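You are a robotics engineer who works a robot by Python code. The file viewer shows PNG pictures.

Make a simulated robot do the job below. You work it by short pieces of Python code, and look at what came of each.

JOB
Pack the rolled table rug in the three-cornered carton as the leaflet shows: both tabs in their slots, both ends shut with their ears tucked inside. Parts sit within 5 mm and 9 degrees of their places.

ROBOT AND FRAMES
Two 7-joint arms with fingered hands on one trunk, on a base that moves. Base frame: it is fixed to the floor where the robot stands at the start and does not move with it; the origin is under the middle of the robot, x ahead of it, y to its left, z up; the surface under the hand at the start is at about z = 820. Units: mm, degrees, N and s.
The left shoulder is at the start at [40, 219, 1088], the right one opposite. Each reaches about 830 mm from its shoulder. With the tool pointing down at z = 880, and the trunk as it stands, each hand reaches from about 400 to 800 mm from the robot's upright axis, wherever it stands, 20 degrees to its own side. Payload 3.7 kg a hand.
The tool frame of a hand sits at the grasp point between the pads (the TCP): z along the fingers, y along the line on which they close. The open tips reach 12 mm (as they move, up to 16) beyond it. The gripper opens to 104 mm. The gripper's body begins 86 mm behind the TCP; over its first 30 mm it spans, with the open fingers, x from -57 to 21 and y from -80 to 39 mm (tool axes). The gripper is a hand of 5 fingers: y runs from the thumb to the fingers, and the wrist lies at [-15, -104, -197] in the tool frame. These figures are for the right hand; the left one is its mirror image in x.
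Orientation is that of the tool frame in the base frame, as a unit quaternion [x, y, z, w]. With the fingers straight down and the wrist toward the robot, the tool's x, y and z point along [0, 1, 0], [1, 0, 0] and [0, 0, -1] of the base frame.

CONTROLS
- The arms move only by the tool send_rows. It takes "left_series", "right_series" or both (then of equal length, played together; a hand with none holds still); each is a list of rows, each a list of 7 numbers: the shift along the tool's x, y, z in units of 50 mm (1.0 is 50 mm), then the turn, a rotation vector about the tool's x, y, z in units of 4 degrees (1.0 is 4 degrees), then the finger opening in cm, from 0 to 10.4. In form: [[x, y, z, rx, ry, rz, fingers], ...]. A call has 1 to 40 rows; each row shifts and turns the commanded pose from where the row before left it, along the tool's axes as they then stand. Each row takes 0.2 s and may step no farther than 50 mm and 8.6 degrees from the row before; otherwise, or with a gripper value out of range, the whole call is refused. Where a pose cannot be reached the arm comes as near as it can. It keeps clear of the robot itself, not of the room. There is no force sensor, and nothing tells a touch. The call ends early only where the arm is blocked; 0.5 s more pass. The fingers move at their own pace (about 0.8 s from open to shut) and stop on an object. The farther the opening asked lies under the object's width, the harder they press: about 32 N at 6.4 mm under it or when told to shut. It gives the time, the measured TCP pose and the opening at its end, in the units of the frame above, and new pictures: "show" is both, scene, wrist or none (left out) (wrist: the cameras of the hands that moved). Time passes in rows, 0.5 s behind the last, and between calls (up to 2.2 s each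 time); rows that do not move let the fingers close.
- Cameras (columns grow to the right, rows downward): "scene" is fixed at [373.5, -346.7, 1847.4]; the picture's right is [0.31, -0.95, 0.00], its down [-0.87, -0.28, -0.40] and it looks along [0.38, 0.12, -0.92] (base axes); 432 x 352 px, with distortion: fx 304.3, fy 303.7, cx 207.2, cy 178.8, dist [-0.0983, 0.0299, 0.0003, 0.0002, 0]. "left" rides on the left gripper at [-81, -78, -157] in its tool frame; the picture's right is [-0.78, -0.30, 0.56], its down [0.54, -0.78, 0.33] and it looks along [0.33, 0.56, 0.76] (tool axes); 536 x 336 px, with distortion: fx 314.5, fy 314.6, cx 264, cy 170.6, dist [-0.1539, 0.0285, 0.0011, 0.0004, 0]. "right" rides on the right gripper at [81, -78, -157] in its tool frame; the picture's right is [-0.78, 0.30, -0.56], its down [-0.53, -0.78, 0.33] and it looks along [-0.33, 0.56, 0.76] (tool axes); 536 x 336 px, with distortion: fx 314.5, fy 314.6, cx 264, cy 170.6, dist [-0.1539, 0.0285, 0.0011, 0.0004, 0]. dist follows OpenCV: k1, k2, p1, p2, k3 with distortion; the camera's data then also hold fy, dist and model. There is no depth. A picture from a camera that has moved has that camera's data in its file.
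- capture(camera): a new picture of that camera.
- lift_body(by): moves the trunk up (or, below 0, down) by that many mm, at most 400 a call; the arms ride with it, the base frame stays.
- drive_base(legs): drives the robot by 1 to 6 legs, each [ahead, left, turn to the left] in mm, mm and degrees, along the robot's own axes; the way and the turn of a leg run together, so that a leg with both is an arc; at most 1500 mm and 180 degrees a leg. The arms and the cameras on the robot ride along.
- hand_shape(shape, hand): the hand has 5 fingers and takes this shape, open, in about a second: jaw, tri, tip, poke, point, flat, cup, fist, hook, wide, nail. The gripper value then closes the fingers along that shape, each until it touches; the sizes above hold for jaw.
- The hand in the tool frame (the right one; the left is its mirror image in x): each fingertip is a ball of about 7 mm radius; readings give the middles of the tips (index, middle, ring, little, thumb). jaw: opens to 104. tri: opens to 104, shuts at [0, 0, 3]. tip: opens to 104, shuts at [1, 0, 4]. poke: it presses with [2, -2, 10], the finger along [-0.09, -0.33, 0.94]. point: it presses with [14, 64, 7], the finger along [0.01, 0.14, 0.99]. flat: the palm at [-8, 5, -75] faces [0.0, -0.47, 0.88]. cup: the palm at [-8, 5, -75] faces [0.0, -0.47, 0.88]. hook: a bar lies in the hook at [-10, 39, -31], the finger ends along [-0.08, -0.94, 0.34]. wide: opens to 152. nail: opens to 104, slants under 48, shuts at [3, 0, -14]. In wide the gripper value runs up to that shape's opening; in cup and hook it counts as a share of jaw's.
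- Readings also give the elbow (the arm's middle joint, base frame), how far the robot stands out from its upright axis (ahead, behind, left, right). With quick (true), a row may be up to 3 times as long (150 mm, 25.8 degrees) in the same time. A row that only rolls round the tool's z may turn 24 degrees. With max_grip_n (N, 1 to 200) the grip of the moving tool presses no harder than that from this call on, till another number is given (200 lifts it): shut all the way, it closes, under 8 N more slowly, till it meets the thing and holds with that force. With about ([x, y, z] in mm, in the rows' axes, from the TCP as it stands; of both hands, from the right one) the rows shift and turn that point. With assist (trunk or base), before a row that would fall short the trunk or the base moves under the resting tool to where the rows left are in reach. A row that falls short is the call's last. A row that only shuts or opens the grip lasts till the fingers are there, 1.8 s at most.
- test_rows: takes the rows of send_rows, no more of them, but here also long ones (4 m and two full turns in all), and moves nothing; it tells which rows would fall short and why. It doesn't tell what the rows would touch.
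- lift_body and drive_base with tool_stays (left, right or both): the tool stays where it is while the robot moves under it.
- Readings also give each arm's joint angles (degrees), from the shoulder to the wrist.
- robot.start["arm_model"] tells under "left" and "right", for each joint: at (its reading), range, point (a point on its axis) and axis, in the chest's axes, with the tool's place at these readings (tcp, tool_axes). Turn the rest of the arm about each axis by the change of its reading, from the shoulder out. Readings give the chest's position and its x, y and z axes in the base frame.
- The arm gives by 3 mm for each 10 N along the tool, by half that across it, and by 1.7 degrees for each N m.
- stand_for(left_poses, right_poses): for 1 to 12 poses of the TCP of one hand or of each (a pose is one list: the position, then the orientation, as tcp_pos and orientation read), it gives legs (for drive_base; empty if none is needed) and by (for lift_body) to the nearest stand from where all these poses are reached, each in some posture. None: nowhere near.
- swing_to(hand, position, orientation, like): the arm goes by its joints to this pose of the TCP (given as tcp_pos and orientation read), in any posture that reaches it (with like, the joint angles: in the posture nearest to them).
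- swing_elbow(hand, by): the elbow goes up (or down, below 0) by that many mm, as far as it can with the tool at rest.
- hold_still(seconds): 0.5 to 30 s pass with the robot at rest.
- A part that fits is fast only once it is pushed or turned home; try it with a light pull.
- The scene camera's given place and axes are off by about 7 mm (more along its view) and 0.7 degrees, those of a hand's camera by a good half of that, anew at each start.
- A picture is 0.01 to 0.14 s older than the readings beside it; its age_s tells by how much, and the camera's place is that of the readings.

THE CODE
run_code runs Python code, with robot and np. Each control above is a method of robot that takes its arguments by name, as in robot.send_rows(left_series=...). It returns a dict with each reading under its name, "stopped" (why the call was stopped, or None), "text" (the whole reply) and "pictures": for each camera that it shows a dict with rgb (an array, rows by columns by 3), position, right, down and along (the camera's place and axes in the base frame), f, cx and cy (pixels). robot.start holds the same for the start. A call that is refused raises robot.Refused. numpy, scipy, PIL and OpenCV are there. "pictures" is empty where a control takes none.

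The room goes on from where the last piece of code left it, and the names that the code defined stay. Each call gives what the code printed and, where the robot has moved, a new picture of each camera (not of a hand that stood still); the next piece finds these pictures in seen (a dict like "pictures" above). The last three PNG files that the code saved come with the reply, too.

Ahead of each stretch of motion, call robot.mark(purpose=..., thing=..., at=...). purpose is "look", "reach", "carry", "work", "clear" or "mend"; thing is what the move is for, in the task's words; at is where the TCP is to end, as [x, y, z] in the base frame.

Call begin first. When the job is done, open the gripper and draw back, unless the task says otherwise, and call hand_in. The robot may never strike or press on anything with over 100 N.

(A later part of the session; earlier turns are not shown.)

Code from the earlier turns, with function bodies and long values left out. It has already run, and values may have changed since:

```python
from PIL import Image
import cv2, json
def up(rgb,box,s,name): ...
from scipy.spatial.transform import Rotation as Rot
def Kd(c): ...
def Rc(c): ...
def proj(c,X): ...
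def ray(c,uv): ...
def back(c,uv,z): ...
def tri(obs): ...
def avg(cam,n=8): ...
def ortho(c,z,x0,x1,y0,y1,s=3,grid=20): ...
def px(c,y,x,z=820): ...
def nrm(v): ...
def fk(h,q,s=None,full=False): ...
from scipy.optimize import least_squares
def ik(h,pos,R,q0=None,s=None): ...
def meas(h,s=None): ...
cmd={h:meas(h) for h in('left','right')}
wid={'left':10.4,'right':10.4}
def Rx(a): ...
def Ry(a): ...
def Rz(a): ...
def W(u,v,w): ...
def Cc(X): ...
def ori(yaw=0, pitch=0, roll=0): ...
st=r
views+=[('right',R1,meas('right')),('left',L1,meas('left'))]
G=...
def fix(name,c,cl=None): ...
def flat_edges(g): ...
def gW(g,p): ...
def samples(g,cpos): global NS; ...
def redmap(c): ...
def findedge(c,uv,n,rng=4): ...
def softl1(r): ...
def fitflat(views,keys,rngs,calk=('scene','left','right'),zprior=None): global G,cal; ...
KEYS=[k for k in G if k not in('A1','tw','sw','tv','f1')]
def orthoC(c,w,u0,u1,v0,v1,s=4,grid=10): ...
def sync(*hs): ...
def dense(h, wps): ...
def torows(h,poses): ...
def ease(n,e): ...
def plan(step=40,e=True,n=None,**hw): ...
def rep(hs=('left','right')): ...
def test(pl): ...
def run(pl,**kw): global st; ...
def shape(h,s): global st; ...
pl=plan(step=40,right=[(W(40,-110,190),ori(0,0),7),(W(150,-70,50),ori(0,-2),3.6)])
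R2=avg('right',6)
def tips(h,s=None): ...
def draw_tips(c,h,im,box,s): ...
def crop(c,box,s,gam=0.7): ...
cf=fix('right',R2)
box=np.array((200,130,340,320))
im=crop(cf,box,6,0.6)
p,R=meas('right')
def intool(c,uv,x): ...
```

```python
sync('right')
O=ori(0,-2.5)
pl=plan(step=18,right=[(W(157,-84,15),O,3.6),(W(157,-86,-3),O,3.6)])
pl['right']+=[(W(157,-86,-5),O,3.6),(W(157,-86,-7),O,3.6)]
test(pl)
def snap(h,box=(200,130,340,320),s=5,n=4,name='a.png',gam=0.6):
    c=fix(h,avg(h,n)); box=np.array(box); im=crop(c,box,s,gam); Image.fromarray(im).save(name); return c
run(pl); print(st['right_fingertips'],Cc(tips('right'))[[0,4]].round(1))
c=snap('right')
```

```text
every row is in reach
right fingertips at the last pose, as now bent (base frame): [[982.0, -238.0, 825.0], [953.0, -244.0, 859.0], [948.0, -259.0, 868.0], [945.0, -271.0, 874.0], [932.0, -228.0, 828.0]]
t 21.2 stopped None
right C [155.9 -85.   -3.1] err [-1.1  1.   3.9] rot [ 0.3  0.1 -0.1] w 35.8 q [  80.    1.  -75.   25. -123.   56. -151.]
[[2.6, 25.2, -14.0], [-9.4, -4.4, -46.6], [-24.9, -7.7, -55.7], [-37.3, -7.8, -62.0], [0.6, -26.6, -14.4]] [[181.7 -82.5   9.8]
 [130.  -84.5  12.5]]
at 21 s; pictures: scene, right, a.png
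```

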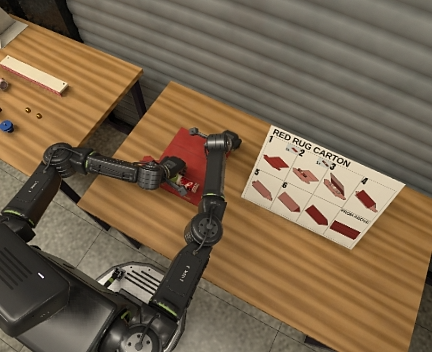

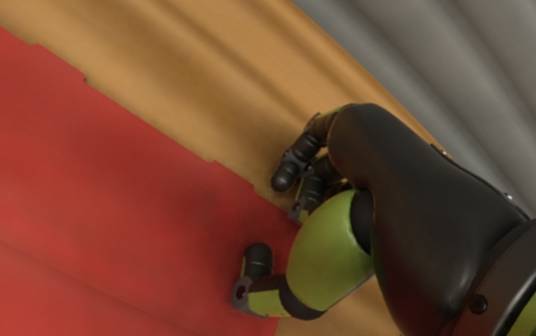

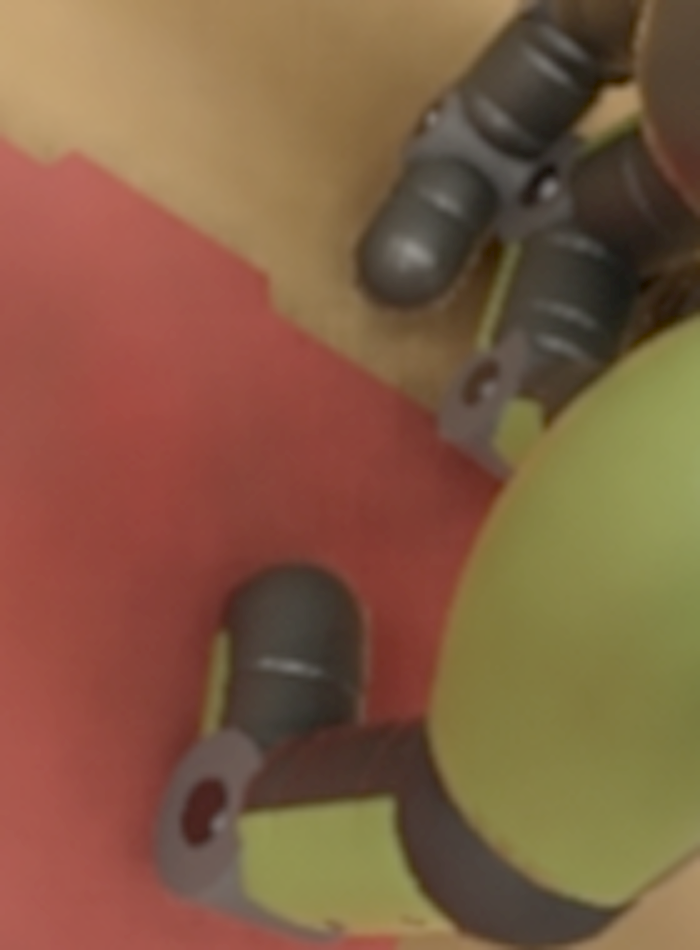

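```python
views.append(('right',avg('right',4),meas('right')))
IT=np.array([2.6,25.2,-14.0])
def at(tip,R,off,w=None): return (W(*tip)-R@off,R,w)
print(Cc(cmd['right'][0]+cmd['right'][1]@IT))
robot.mark(purpose='work',thing='long wall of the carton',at=W(95,-86,110).tolist())
pl={'right':[at((180.5,-83.4,7.4),ori(0,-3.5),IT,3.6),at((178,-83.4,7.8),ori(0,-4.5),IT,3.6),at((175,-83.4,7.8),ori(0,-5),IT,3.6),at((172,-83.4,7.8),ori(0,-5),IT,3.6)]}
test(pl)
run(pl); print(st['right_fingertips'],Cc(tips('right'))[[0,4]].round(1)); rep(['left'])
c=snap('right')
Image.fromarray(orthoC(c,3,130,200,-130,90,5)).save('b.png')
```

```text
[182.78668661 -83.4          5.88746654]
every row is in reach
right fingertips at the last pose, as now bent (base frame): [[972.0, -236.0, 827.0], [944.0, -242.0, 863.0], [939.0, -257.0, 872.0], [936.0, -269.0, 878.0], [922.0, -227.0, 833.0]]
t 22.3 stopped None
right C [143.9 -86.6  -1.4] err [-1.8 -0.6  2.6] rot [ 0.3 -0.  -0. ] w 37.2 q [  80.    3.  -75.   30. -123.   60. -150.]
[[0.7, 26.0, -14.3], [-9.4, -4.4, -46.6], [-24.9, -7.7, -55.7], [-37.3, -7.8, -62.0], [0.6, -26.6, -14.4]] [[171.  -86.   10.6]
 [118.6 -86.1  15.3]]
left C [-42.8   1.5  26. ] err [-0.3  1.1  2.6] rot [-0.1 -0.2  0. ] w 30.3 q [ 76.  17. -82.  97.  41. -86.  77.]
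at 22 s; pictures: scene, right, a.png, b.png
```

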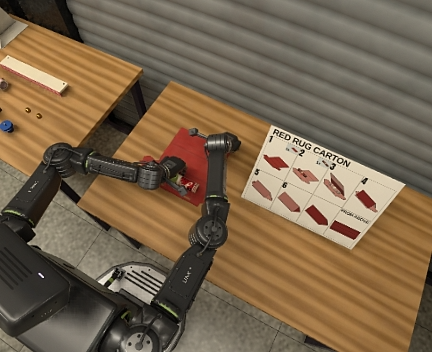

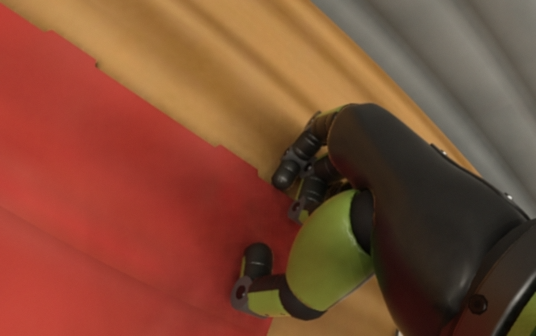

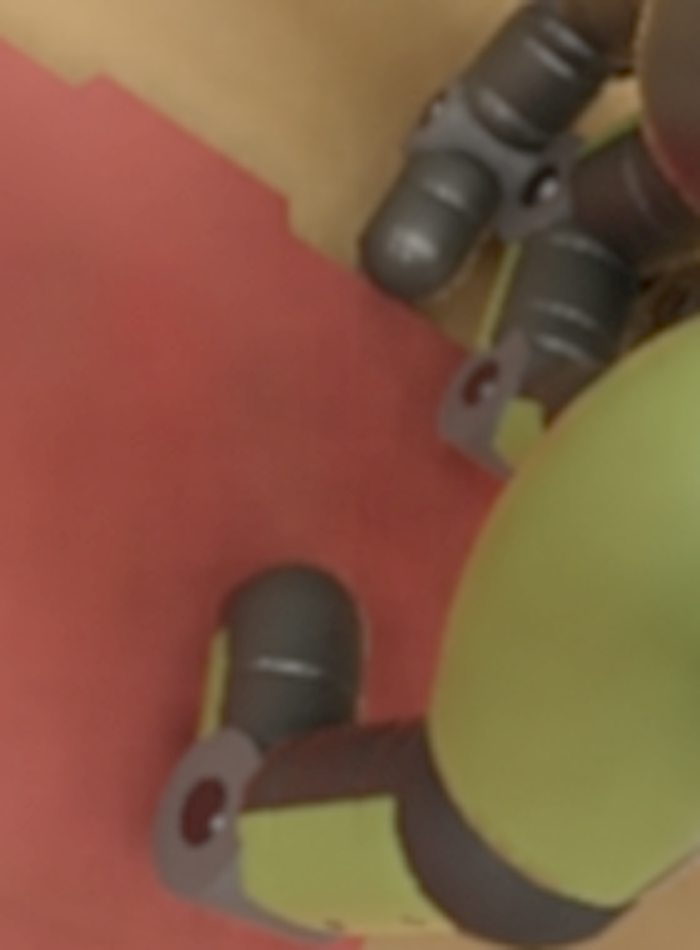

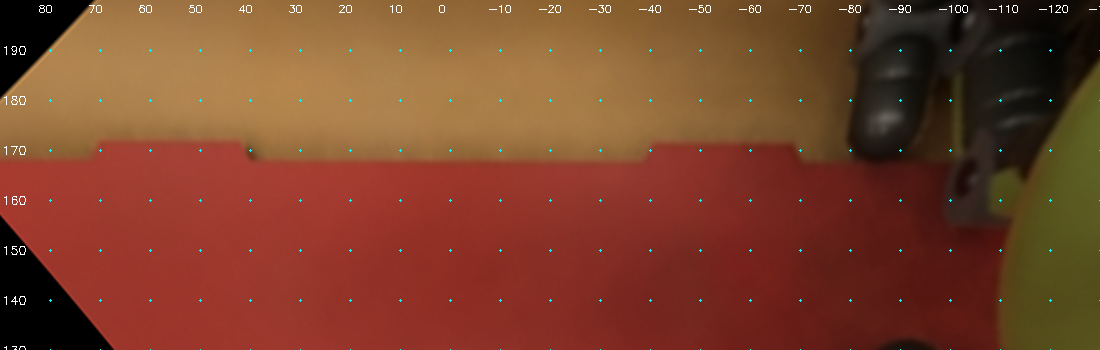

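```python
O=ori(0,-5)
pl={'right':[at((u,-83.4,w),O,IT,3.6) for u,w in[(170,8),(168.5,10),(167.3,13),(166.5,17),(165.7,22)]]}
run(pl); print(st['right_fingertips'],Cc(tips('right'))[[0,4]].round(1)); rep(['left'])
c=snap('right')
Image.fromarray(orthoC(c,3,130,200,-130,90,5)).save('b.png')
```

```text
t 23.8 stopped None
right C [137.2 -86.7  13.1] err [-2.2 -0.7  2.9] rot [ 0.2  0.1 -0. ] w 35.6 q [  81.    6.  -76.   36. -123.   62. -147.]
[[2.2, 24.1, -13.5], [-9.4, -4.4, -46.6], [-24.9, -7.7, -55.7], [-37.3, -7.8, -62.0], [0.6, -26.6, -14.4]] [[162.4 -84.5  24.4]
 [112.  -86.2  29.8]]
left C [-42.7   1.7  26. ] err [-0.1  1.3  2.6] rot [-0.1 -0.2  0. ] w 29.8 q [ 76.  17. -82.  97.  41. -86.  77.]
at 24 s; pictures: scene, right, a.png, b.png
```

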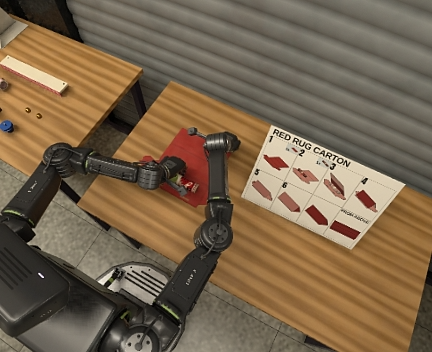

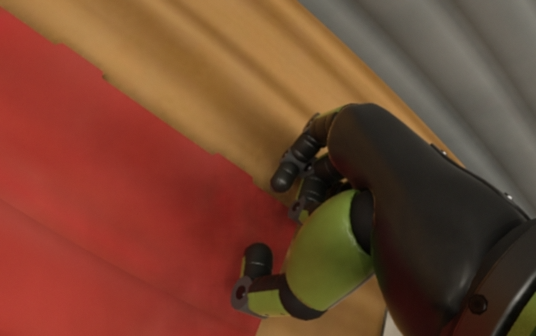

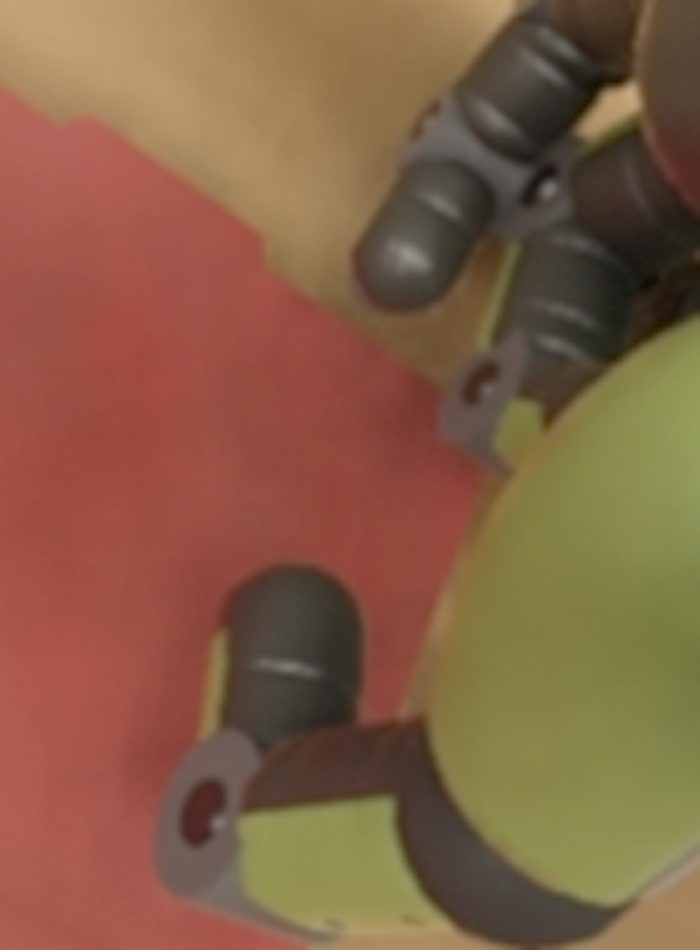

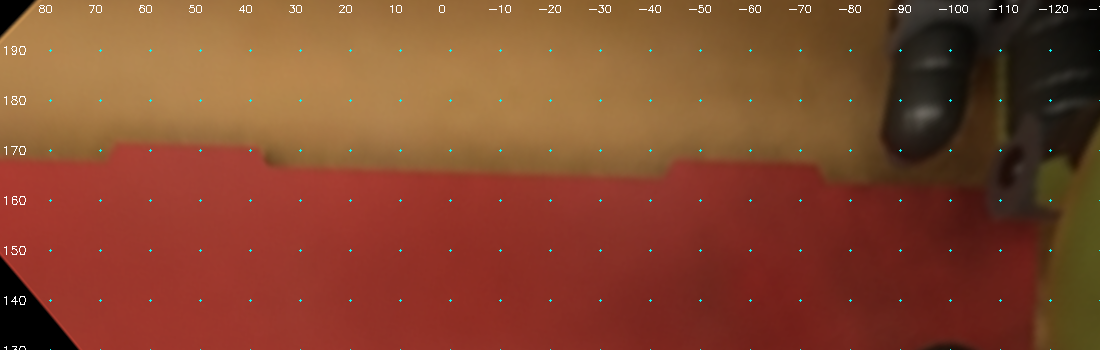

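```python
import re
def truecmd(h,verbose=True):
    # commanded TCP position, from where test_rows puts the fingertips (dithered against rounding)
    est=[]; ft=np.array(st[h+'_fingertips']); R=cmd[h][1]
    for d in ([0,0,0],[.33,.33,-.33],[.66,.66,-.66]):
        t=robot.test_rows(**{h+'_series':[[d[0]/50,d[1]/50,d[2]/50,0,0,0,wid[h]]]})['text']
        T=np.array(json.loads(re.search(r'base frame\): (\[\[.*\]\])',t).group(1))); est.append((T-(ft+d)@R.T).mean(0))
    p=np.mean(est,0)
    if verbose: print(h,'true cmd',Cc(p).round(1),'mine',Cc(cmd[h][0]).round(1),'meas',Cc(meas(h)[0]).round(1))
    return p
truecmd('left');truecmd('right')
print(robot.test_rows(right_series=[[0,0,0,0,0,0,3.6]]).keys())
Gs=dict(G); 
L5=avg('left',4);R5=avg('right',4);S5=avg('scene',4)
fitflat([('left',L5,None),('right',R5,None)],['x','y','psi'],[8,5,3,2],calk=())
Image.fromarray(orthoC(fix('left',L5),3,-110,180,-190,120,4)).save('a.png')
```

```text
left true cmd [-42.7   0.4  24.3] mine [-42.6   0.4  23.4] meas [-42.7   1.7  26. ]
right true cmd [137.7 -86.8  12.1] mine [139.4 -86.   10.2] meas [137.2 -86.7  13.1]
dict_keys(['stopped', 'text', 'every row is in reach', 'right fingertips at the last pose, as now bent (base frame)', 'pictures'])
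8 [54, 38] 18.4 [-0.    0.23  0.13]
5 [104, 39] 22.3 [-0.    0.03  0.18]
3 [103, 39] 19.1 [0.   0.02 0.18]
2 [101, 17] 15.6 [0.   0.01 0.16]
{'x': (815.3, 0.4), 'y': (-119.5, 0.4), 'psi': (-12.1, 0.1)}
{'scene': array([ 1.96, -2.58,  1.59, -0.57, -0.4 ,  0.44]), 'left': array([-1.77,  0.55,  1.26,  0.11,  0.23,  0.18]), 'right': array([ 0.1 ,  1.51, -0.23,  0.27, -0.41, -0.19])}
at 24 s; pictures: scene, a.png
```

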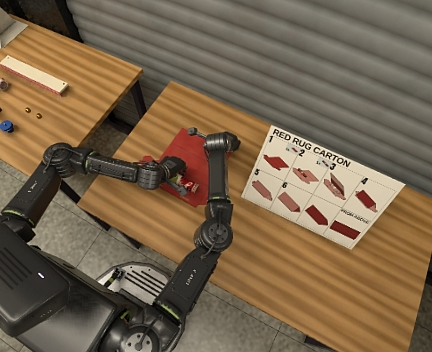

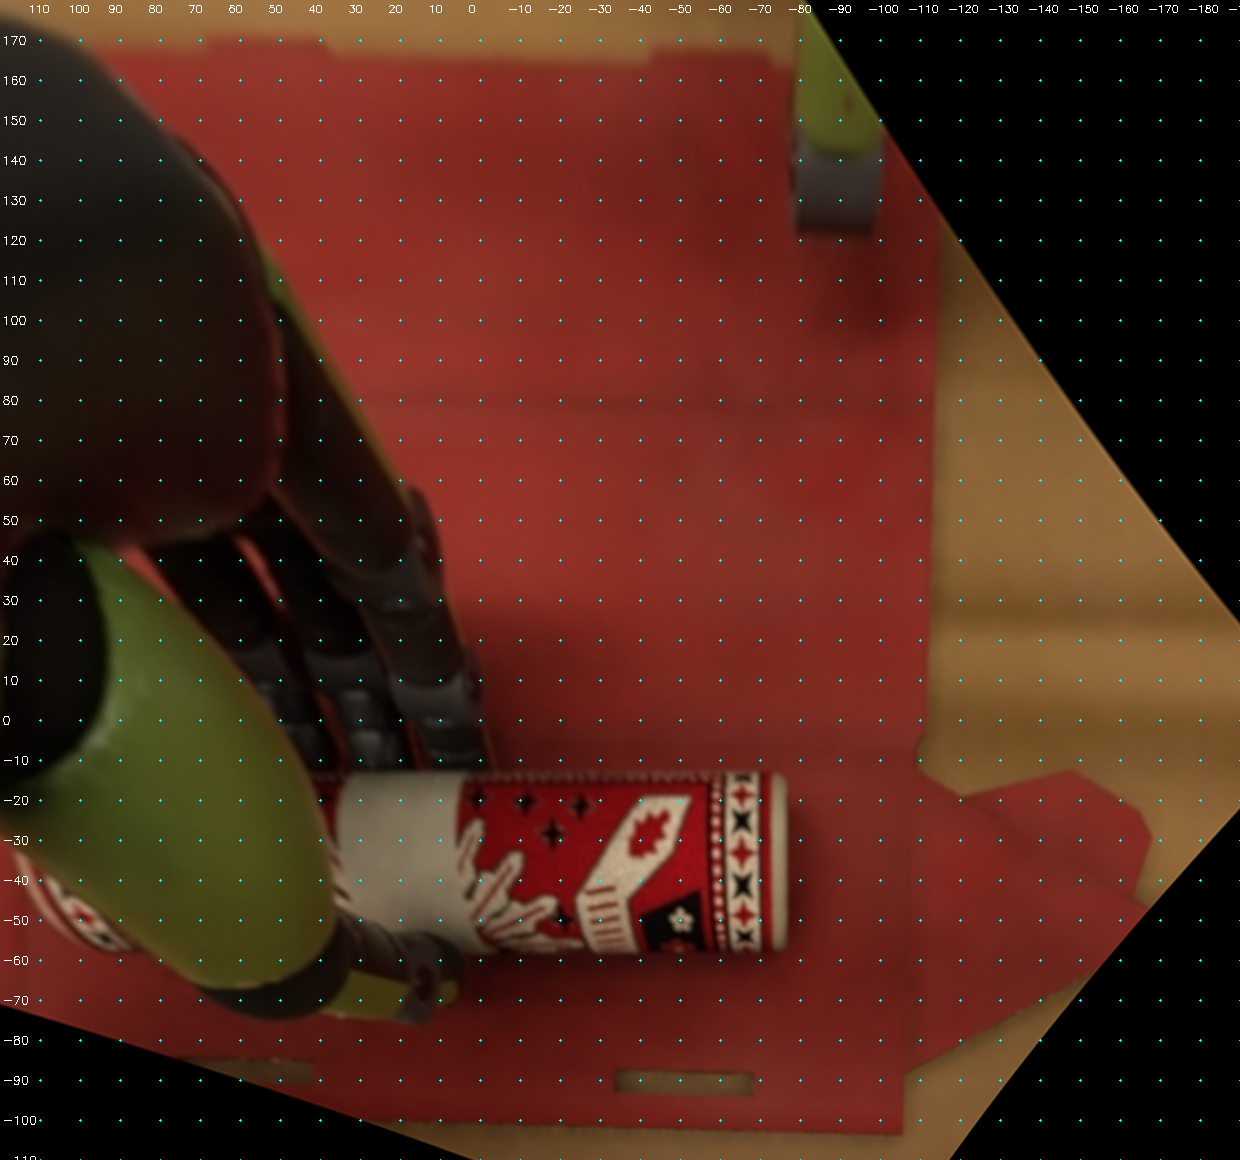

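```python
for h in('left','right'): cmd[h]=(truecmd(h,False),cmd[h][1])
CO=np.array([G['x'],G['y'],G['z']]); PSI=G['psi']
rep()
robot.mark(purpose='mend',thing='carton slid under the rug',at=W(158,-60,-9).tolist())
O=ori(0,-4); 
pl0=Cc(cmd['left'][0])
pl={'left':[(W(pl0[0]-1,pl0[1],26.5),ori(0),2.5),(W(-42.2,0,26.5),ori(-1),2.5),(W(-42.2,0,24),ori(-1),2.5),(W(-42.2,0,22),ori(-1),2.5),(W(-42.2,0,20),ori(-1),2.5)],
    'right':[at((u,-84,w),O,IT,3.6) for u,w in[(176,22),(180,16),(180,10),(180,7),(180,4)]]}
test(pl); run(pl); print(st['right_fingertips'],Cc(tips('right'))[[0,4]].round(1))
c=snap('right'); cl=fix('left',avg('left',4))
Image.fromarray(orthoC(c,3,130,200,-130,90,5)).save('b.png')
Image.fromarray(orthoC(cl,3,-110,30,-190,120,4)).save('c.png')
```

```text
left C [-37.9  -0.8  26. ] err [0.  1.3 1.7] rot [-0.1 -0.3  0. ] w 29.8 q [ 76.  17. -82.  97.  41. -86.  77.]
right C [144.6 -83.7  13.1] err [-0.5  0.1  1. ] rot [ 0.2  0.1 -0. ] w 35.6 q [  81.    6.  -76.   36. -123.   62. -147.]
every row is in reach
left fingertips at the last pose, as now bent (base frame): [[793.0, -122.0, 834.0], [798.0, -105.0, 835.0], [802.0, -90.0, 838.0], [801.0, -73.0, 850.0], [750.0, -105.0, 834.0]]
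right fingertips at the last pose, as now bent (base frame): [[972.0, -240.0, 821.0], [945.0, -245.0, 856.0], [939.0, -260.0, 865.0], [936.0, -272.0, 871.0], [923.0, -230.0, 826.0]]
t 25.4 stopped None
left C [-41.4   0.5  24.6] err [0.8 0.5 4.6] rot [-0.3 -0.5  0.4] w 30.0 q [ 76.  18. -82.  98.  41. -85.  76.]
right C [154.5 -85.5  -4. ] err [0.6 1.1 4.2] rot [ 0.3 -0.3  0. ] w 35.7 q [  80.    3.  -76.   30. -124.   58. -148.]
[[1.1, 23.9, -14.8], [-9.4, -4.4, -46.6], [-24.9, -7.7, -55.7], [-37.3, -7.8, -62.0], [0.6, -26.6, -14.4]] [[179.3 -84.4   9.2]
 [128.8 -85.   12.1]]
at 25 s; pictures: scene, right, left, a.png, b.png, c.png
```

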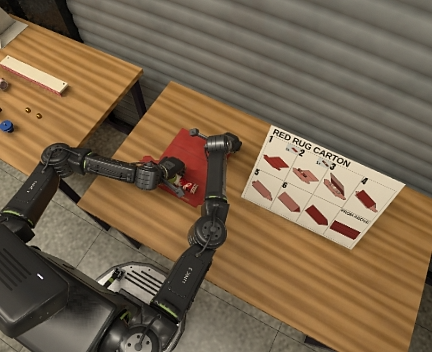

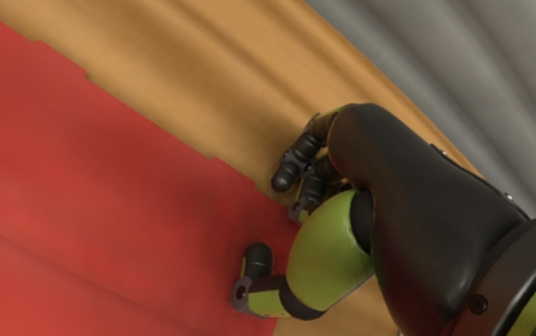

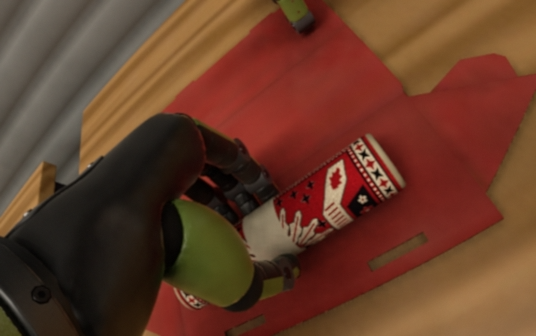

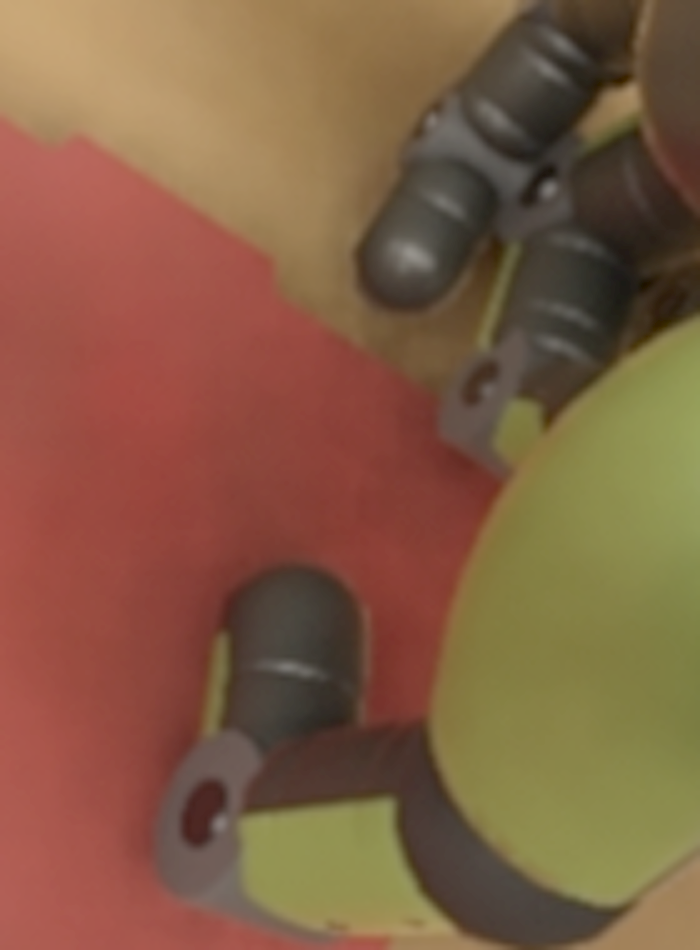

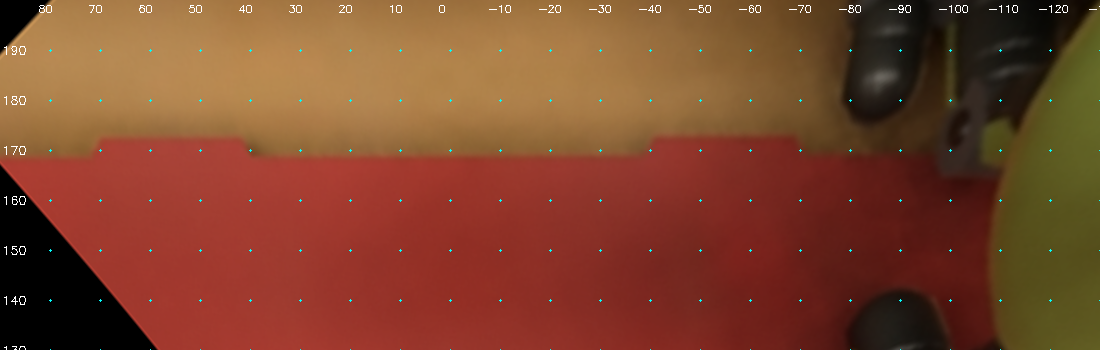

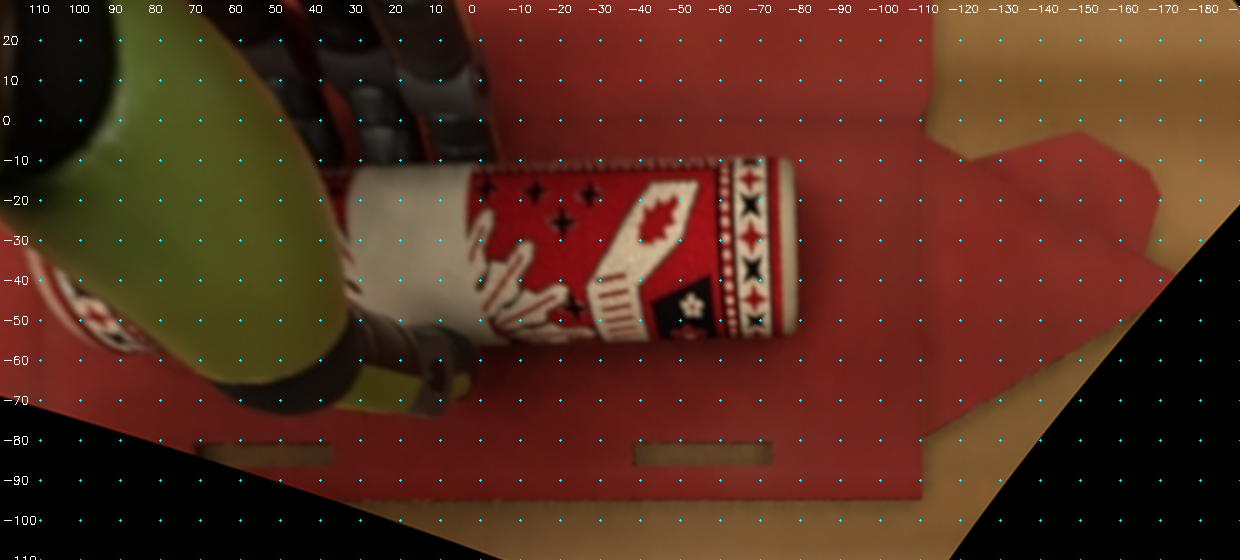

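```python
robot.mark(purpose='work',thing='long wall of the carton',at=W(95,-86,110).tolist())
pl={'right':[at((u,-84,w),O,IT,3.6) for u,w in[(177,4.3),(174,4.5),(171,4.5),(169,4.5)]]}
run(pl); print(st['right_fingertips'],Cc(tips('right'))[[0,4]].round(1)); rep(['left'])
c=snap('right'); cl=fix('left',avg('left',4))
Image.fromarray(orthoC(c,3,130,200,-130,90,5)).save('b.png')
Image.fromarray(orthoC(cl,3,-110,190,-190,120,3)).save('c.png')
```

```text
t 26.7 stopped None
right C [144.2 -86.   -2.1] err [1.3 0.6 5.6] rot [ 0.3 -0.5  0.2] w 37.3 q [  79.    7.  -77.   38. -125.   60. -143.]
[[0.1, 26.8, -13.5], [-9.4, -4.4, -46.6], [-24.9, -7.7, -55.7], [-37.3, -7.8, -62.0], [1.7, -25.8, -14.6]] [[171.7 -85.9   9.8]
 [119.3 -84.5  14. ]]
left C [-41.    0.5  24.4] err [1.2 0.5 4.4] rot [-0.3 -0.5  0.4] w 30.4 q [ 76.  18. -82.  98.  41. -85.  76.]
at 27 s; pictures: scene, right, a.png, b.png, c.png
```

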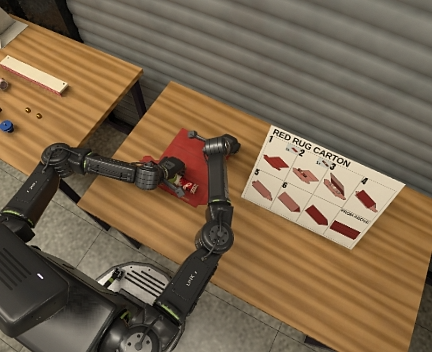

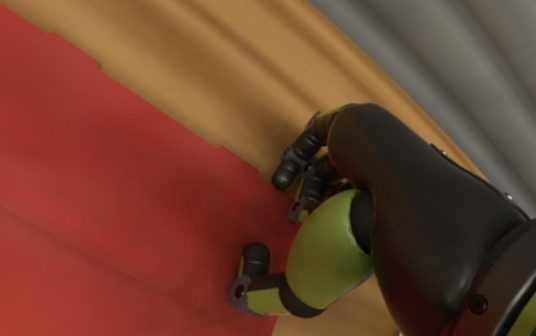

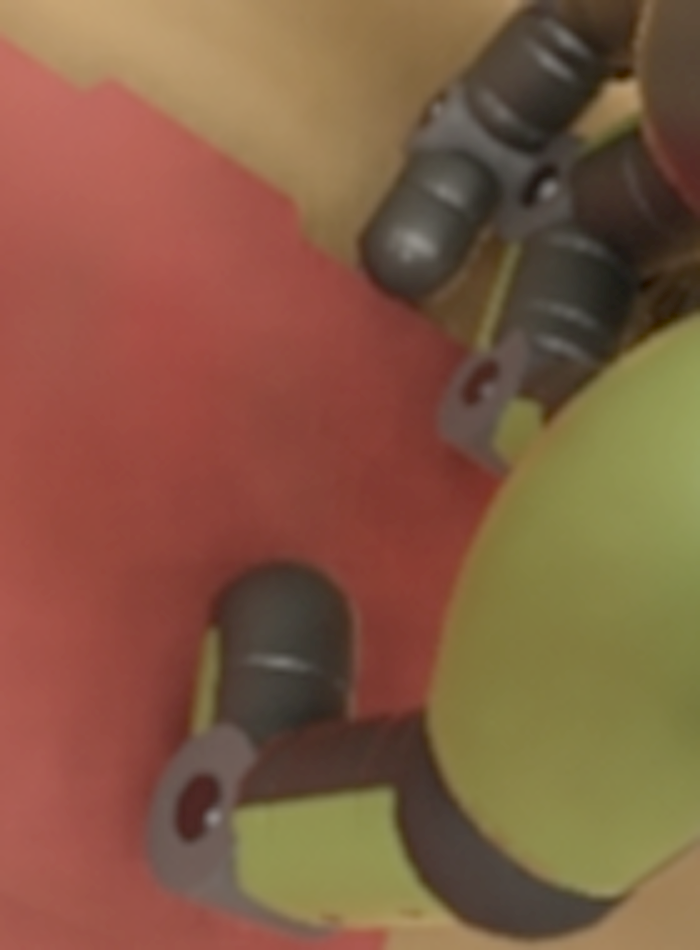

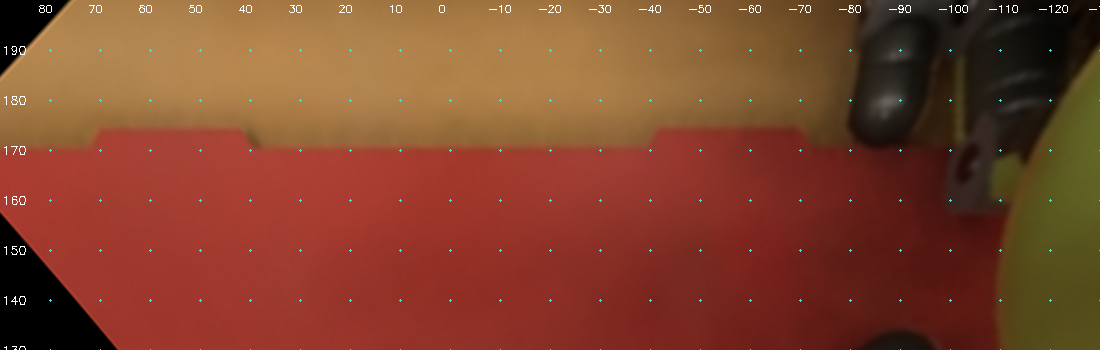

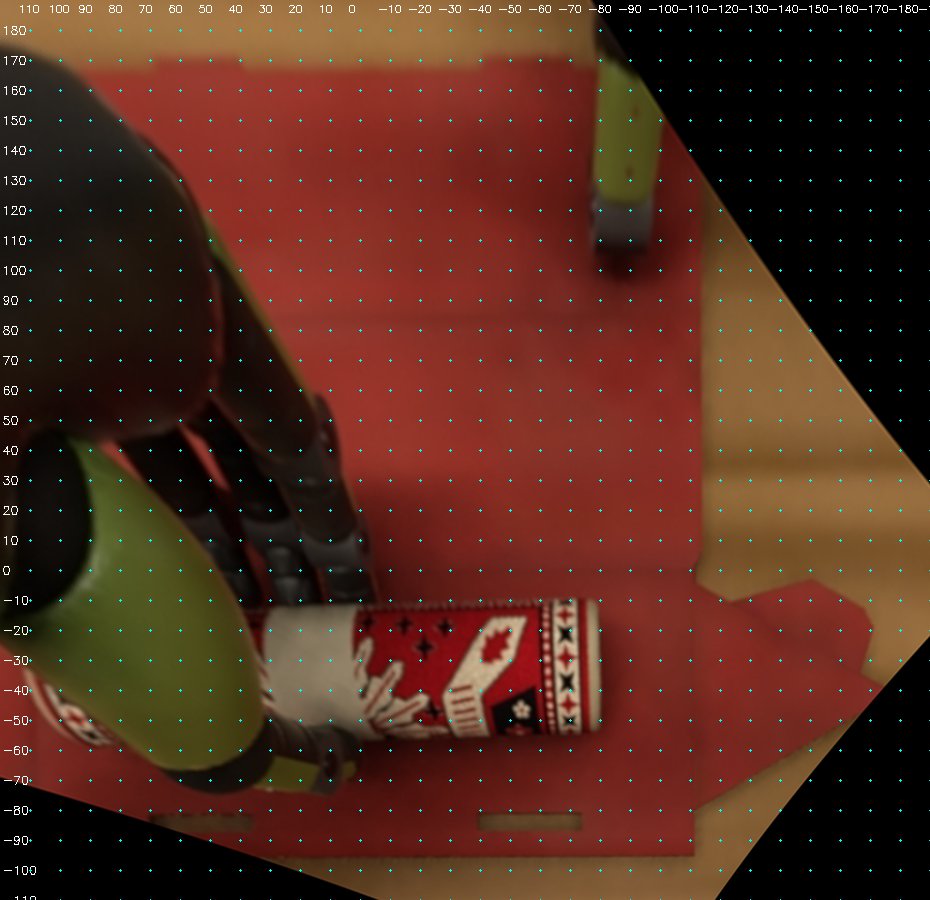

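```python
Rprev=c
pl={'right':[at((u,-84,w),O,IT,3.6) for u,w in[(169,7),(169,9.5),(168.8,12),(168.5,15),(168,19)]]}
run(pl); print(st['right_fingertips'],Cc(tips('right'))[[0,4]].round(1)); rep(['left'])
c=snap('right'); cl=fix('left',avg('left',4))
Image.fromarray(orthoC(c,3,130,200,-130,90,5)).save('b.png')
Image.fromarray(orthoC(cl,3,-110,220,-190,120,3)).save('c.png')
```

```text
t 28.1 stopped None
right C [143.  -87.4   6.1] err [ 1.1 -0.8 -0.7] rot [ 0.1  0.  -0. ] w 36.0 q [  80.    8.  -77.   40. -125.   62. -142.]
[[0.9, 25.4, -13.0], [-9.4, -4.4, -46.6], [-24.9, -7.7, -55.7], [-37.3, -7.8, -62.0], [1.7, -24.9, -15.0]] [[169.3 -86.6  17.3]
 [119.2 -85.7  22.8]]
left C [-42.   -0.3  24.5] err [ 0.2 -0.3  4.5] rot [-0.1 -0.2  0.3] w 30.4 q [ 76.  18. -82.  98.  41. -86.  76.]
at 28 s; pictures: scene, right, a.png, b.png, c.png
```

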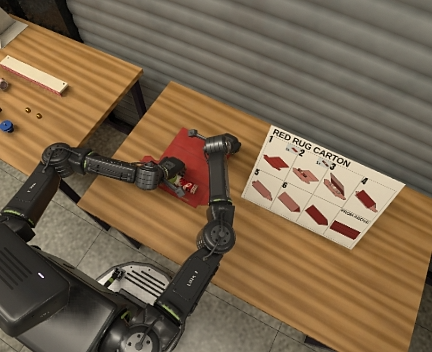

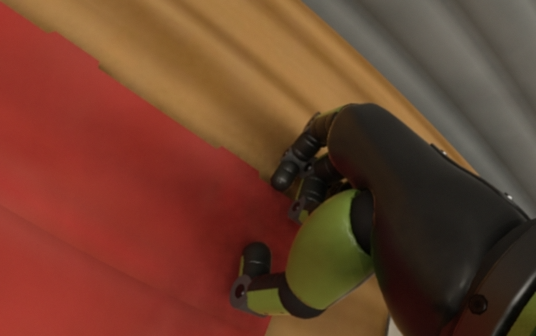

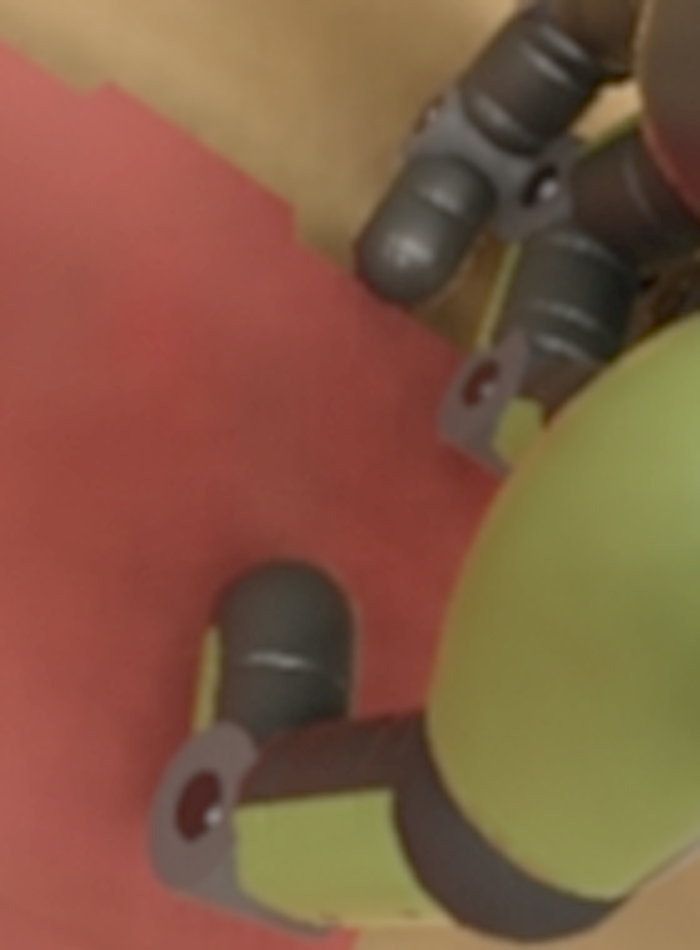

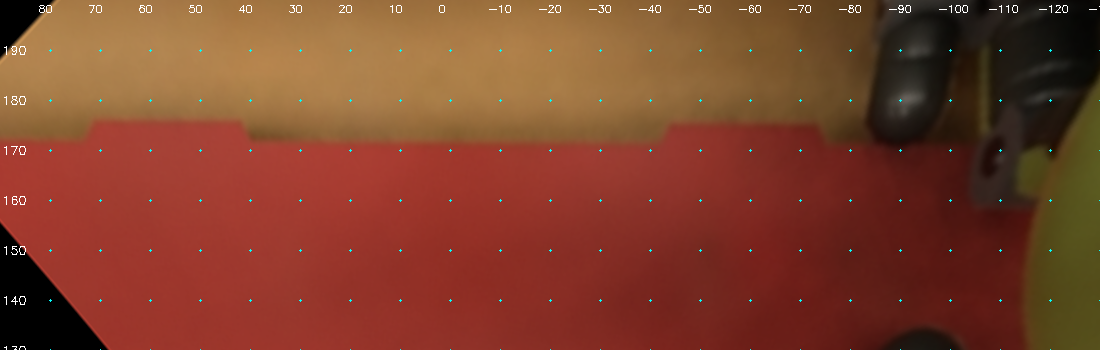

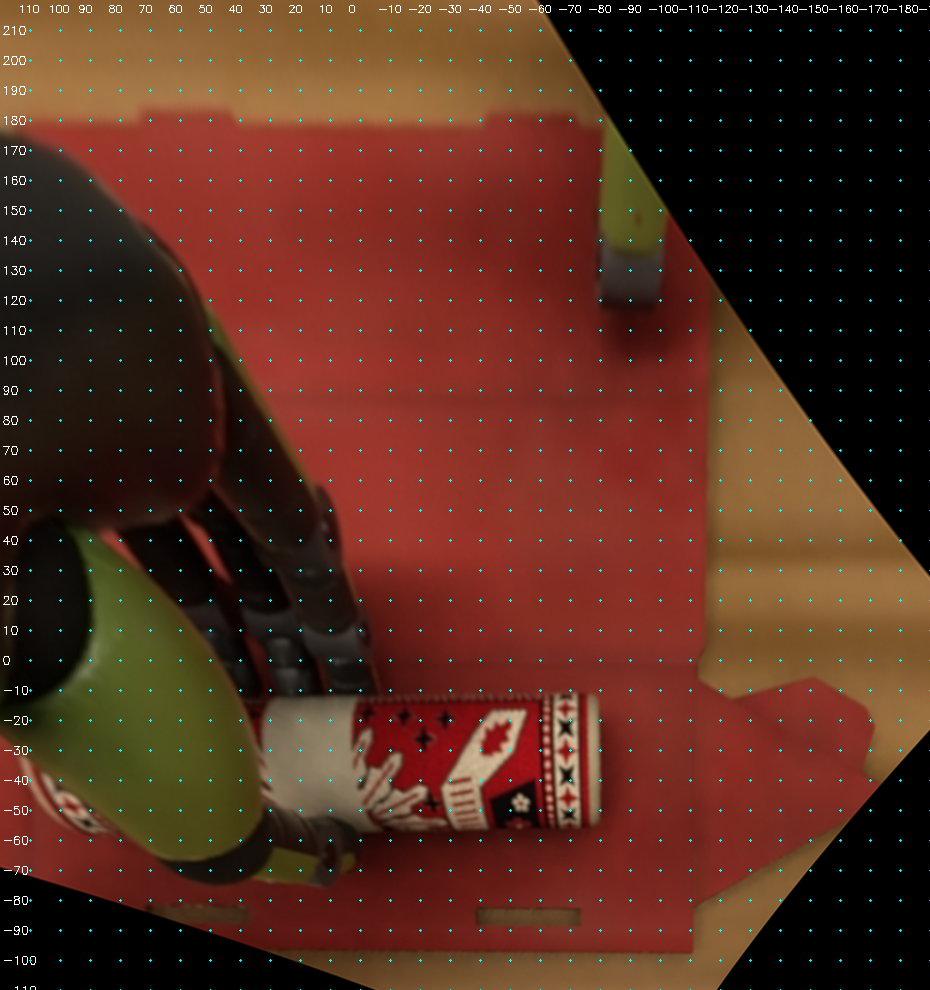

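```python
def arc(th,r,off): a=np.radians(th); return (-1.5+r*np.cos(a)+off[0],-84,3+r*np.sin(a)+off[1])
ths=[4.5,7,10,13.5,17,21,25,29,33,37,40]
pl={'right':[at(arc(t,169.0-1.6*min(1,(t-2.8)/25),(0.5,7.7)),O,IT,3.6) for t in ths]}
run(pl); print(st['right_fingertips'],Cc(tips('right'))[[0,4]].round(1)); rep(['left'])
c=snap('right'); cl=fix('left',avg('left',4))
```

```text
t 30.8 stopped None
right C [101.2 -86.  107.2] err [0.1 0.6 1.1] rot [0.2 0.1 0. ] w 35.0 q [  86.   16.  -73.   61. -124.   78. -135.]
[[1.7, 26.0, -14.2], [-9.4, -4.4, -46.6], [-24.9, -7.7, -55.7], [-37.3, -7.8, -62.0], [1.7, -24.9, -15.0]] [[128.1 -84.3 119.5]
 [ 77.4 -84.4 123.9]]
left C [-42.   -0.4  24.4] err [ 0.2 -0.4  4.4] rot [-0.4 -0.4  0.3] w 30.4 q [ 76.  18. -82.  98.  41. -85.  76.]
at 31 s; pictures: scene, right, a.png
```

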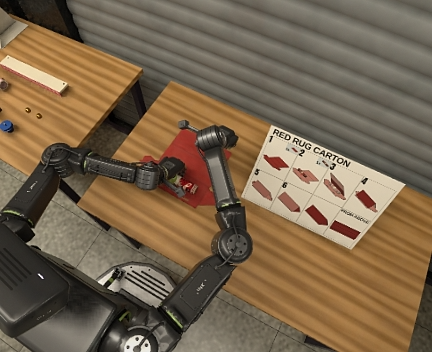

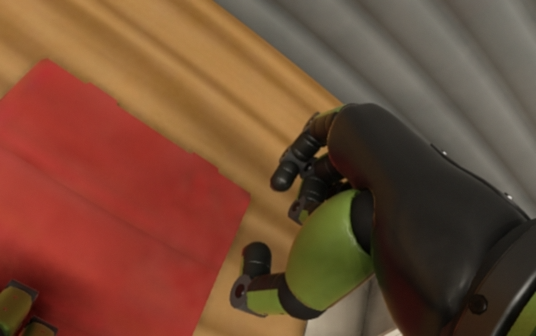

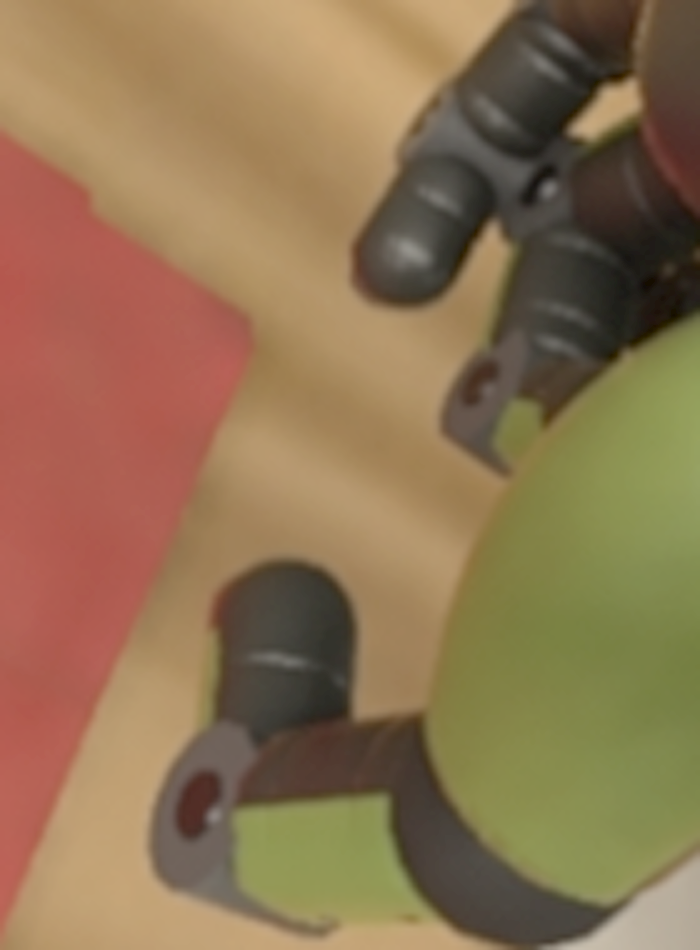

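```python
M=dict(x=G['x'],y=G['y'],z=G['z'],psi=G['psi'],t1=5.,t2=0.,fL=0.,fR=0.,eL=0.,eR=0.,roll=0.,pitch=0.)
WH=1.0
def rotabout(P,p0,ax,deg): return (P-p0)@Rot.from_rotvec(nrm(ax)*np.radians(deg)).as_matrix().T+p0
def polys(m,wo=0.):
    g=G; A1=g['A1']; F=A1+g['A2']; Lw=g['Lw']; Lb=g['Lb']; tv=g['tv']+.5; tw=g['tw']; out={}
    P=lambda L:np.array([[a,b,WH+wo] for a,b in L],float)
    out['base']=P([(0,Lb),(-g['B'],Lb),(-g['B'],-Lb),(0,-Lb)])
    for s,n in((1,'L'),(-1,'R')):
        out['slot'+n]=P([(g['s0'],s*(tv-17.5)),(g['s0'],s*(tv+17.5)),(g['s1'],s*(tv+17.5)),(g['s1'],s*(tv-17.5))])
        fl=P([(g['f0'],s*Lb),(g['fa'],s*(Lb+g['H'])),(g['f1'],s*Lb)])
        ear=P([(g['e0u'],s*g['e0v']),(g['e1u'],s*g['e1v']),(-12,s*167.3),(-19.5,s*170.3),(g['e3u'],s*g['e3v'])])
        a=np.array([g['e0u'],s*g['e0v'],WH]); b=np.array([g['e3u'],s*g['e3v'],WH])
        ear=rotabout(ear,a,-s*(b-a),m['e'+n])
        h=np.array([0,s*Lb,WH]); out['flap'+n]=rotabout(fl,h,[s,0,0],m['f'+n]); out['ear'+n]=rotabout(ear,h,[s,0,0],m['f'+n])
    wall=P([(0,-Lb),(5,-Lw),(A1,-Lw),(A1,Lw),(5,Lw),(0,Lb)])
    lid=P([(A1,-Lw),(F-6,-Lw),(F,-Lb),(F,-tv-tw),(F+g['tl'],-tv-tw+1),(F+g['tl'],-tv+tw-1),(F,-tv+tw),(F,tv-tw),(F+g['tl'],tv-tw+1),(F+g['tl'],tv+tw-1),(F,tv+tw),(F,Lb),(F-6,Lw),(A1,Lw)])
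    lid=rotabout(lid,np.array([A1,0,WH]),[0,-1,0],m['t2']); h=np.array([0,0,WH])
    out['wall']=rotabout(wall,h,[0,-1,0],m['t1']); out['lid']=rotabout(lid,h,[0,-1,0],m['t1'])
    R=Rz(m['psi'])@Rx(m['roll'])@Ry(m['pitch'])
    return {k:v@R.T+[m['x'],m['y'],m['z']] for k,v in out.items()}
def overlay(c,m=None,box=None,s=2,gam=0.75,only=None,tipsof=()):
    m=m or M; box=np.array(box if box is not None else (0,0,c['rgb'].shape[1],c['rgb'].shape[0])); im=crop(c,box,s,gam)
    for k,p in polys(m).items():
        if only and k not in only: continue
        for a,b in zip(p,np.roll(p,-1,0)):
            X=a+np.linspace(0,1,max(2,int(np.linalg.norm(b-a)/3)))[:,None]*(b-a); pc=(X-c['position'])@Rc(c).T
            for q,ok in zip((proj(c,X)+0.5-box[:2])*s,pc[:,2]>0.6*np.linalg.norm(pc,axis=1)):
                if ok and abs(q).max()<5000: cv2.circle(im,(int(q[0]),int(q[1])),1 if s>2 else 0,(0,255,255),-1)
    for h in tipsof: draw_tips(c,h,im,box,s)
    return im
def msamp(m,only=None,cnt=None):
    A=polys(m,-1);B=polys(m,1); X0=[];X1=[];T=[];N=[];cn=[]; j=0
    for k in A:
        if only and k not in only: continue
        pa,pb=A[k],B[k]; ctr=pa.mean(0); nz=nrm(pb[0]-pa[0])
        area=sum(np.cross(pa[i]-ctr,pa[(i+1)%len(pa)]-ctr)@nz for i in range(len(pa)))
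        for i in range(len(pa)):
            a,b=pa[i],pa[(i+1)%len(pa)]; L=np.linalg.norm(b-a); n=int(round(L/6+0.013)) if L>5 else 0
            if not n: continue
            ts=(np.arange(n)+.5)/n; p=a+ts[:,None]*(b-a); X0.append(p); X1.append(p+2*nz); t=(b-a)/L; T.append(np.tile(t,(n,1)))
            N.append(np.tile(np.cross(t,nz)*np.sign(area)*(-1 if 'slot' in k else 1),(n,1)))
    return [np.vstack(x) for x in(X0,X1,T,N)]
def fitm(cs,keys,rngs=(6,4,2),only=None,m0=None,sd0=10):
    m=dict(m0 or M); mi=dict(m)
    for c in cs: redmap(c)
    for rng in rngs:
        obs=[]; X0,X1,T,N=msamp(m,only)
        for c in cs:
            uv=proj(c,X0); tg=proj(c,X0+T)-uv; n=np.c_[tg[:,1],-tg[:,0]]; n/=np.linalg.norm(n,axis=1,keepdims=True); n*=np.sign(((proj(c,X0+N)-uv)*n).sum(1))[:,None]
            top=((proj(c,X1)-uv)*n).sum(1)>0; X=np.where(top[:,None],X1,X0); uv=proj(c,X)
            e=findedge(c,uv,n,rng); pc=(X-c['position'])@Rc(c).T; ok=~np.isnan(e)&(pc[:,2]>0.6*np.linalg.norm(pc,axis=1)); obs.append((c,ok,top,(uv+n*e[:,None])[ok],n[ok]))
        def f(x):
            mm=dict(m); mm.update(zip(keys,x)); X0,X1,_,_=msamp(mm,only); R=[]
            for c,ok,top,q,n in obs: R.append(softl1((((proj(c,np.where(top[:,None],X1,X0)[ok])-q)*n).sum(1)-0.15)/0.5))
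            R.append((x-np.array([mi[k] for k in keys]))/sd0); return np.concatenate(R)
        r=least_squares(f,[m[k] for k in keys]); m.update(zip(keys,map(float,r.x)))
    sd=np.sqrt(np.diag(np.linalg.inv(r.jac.T@r.jac)))
    print([int(o[1].sum()) for o in obs],'med px',round(float(np.median(abs(r.fun)))*.5,2),{k:(round(m[k],1),round(float(s),1)) for k,s in zip(keys,sd)}); return m
cs=fix('scene',avg('scene',4))
for t in(0,10,20):
    m=fitm([c,cl,cs],['x','y','psi','t1','t2'],(10,6,4,2),m0=dict(M,t1=t))
Image.fromarray(overlay(cl,m)).save('a.png');Image.fromarray(overlay(c,m)).save('b.png')
```

```text
[67, 122, 109] med px 0.15 {'x': (813.8, 0.0), 'y': (-121.3, 0.1), 'psi': (-12.8, 0.0), 't1': (0.6, 0.3), 't2': (0.3, 0.6)}
[67, 122, 109] med px 0.14 {'x': (813.8, 0.0), 'y': (-121.3, 0.1), 'psi': (-12.8, 0.0), 't1': (0.6, 0.3), 't2': (0.3, 0.6)}
[67, 122, 109] med px 0.14 {'x': (813.8, 0.0), 'y': (-121.3, 0.1), 'psi': (-12.8, 0.0), 't1': (0.6, 0.3), 't2': (0.3, 0.6)}
at 31 s; pictures: a.png, b.png
```

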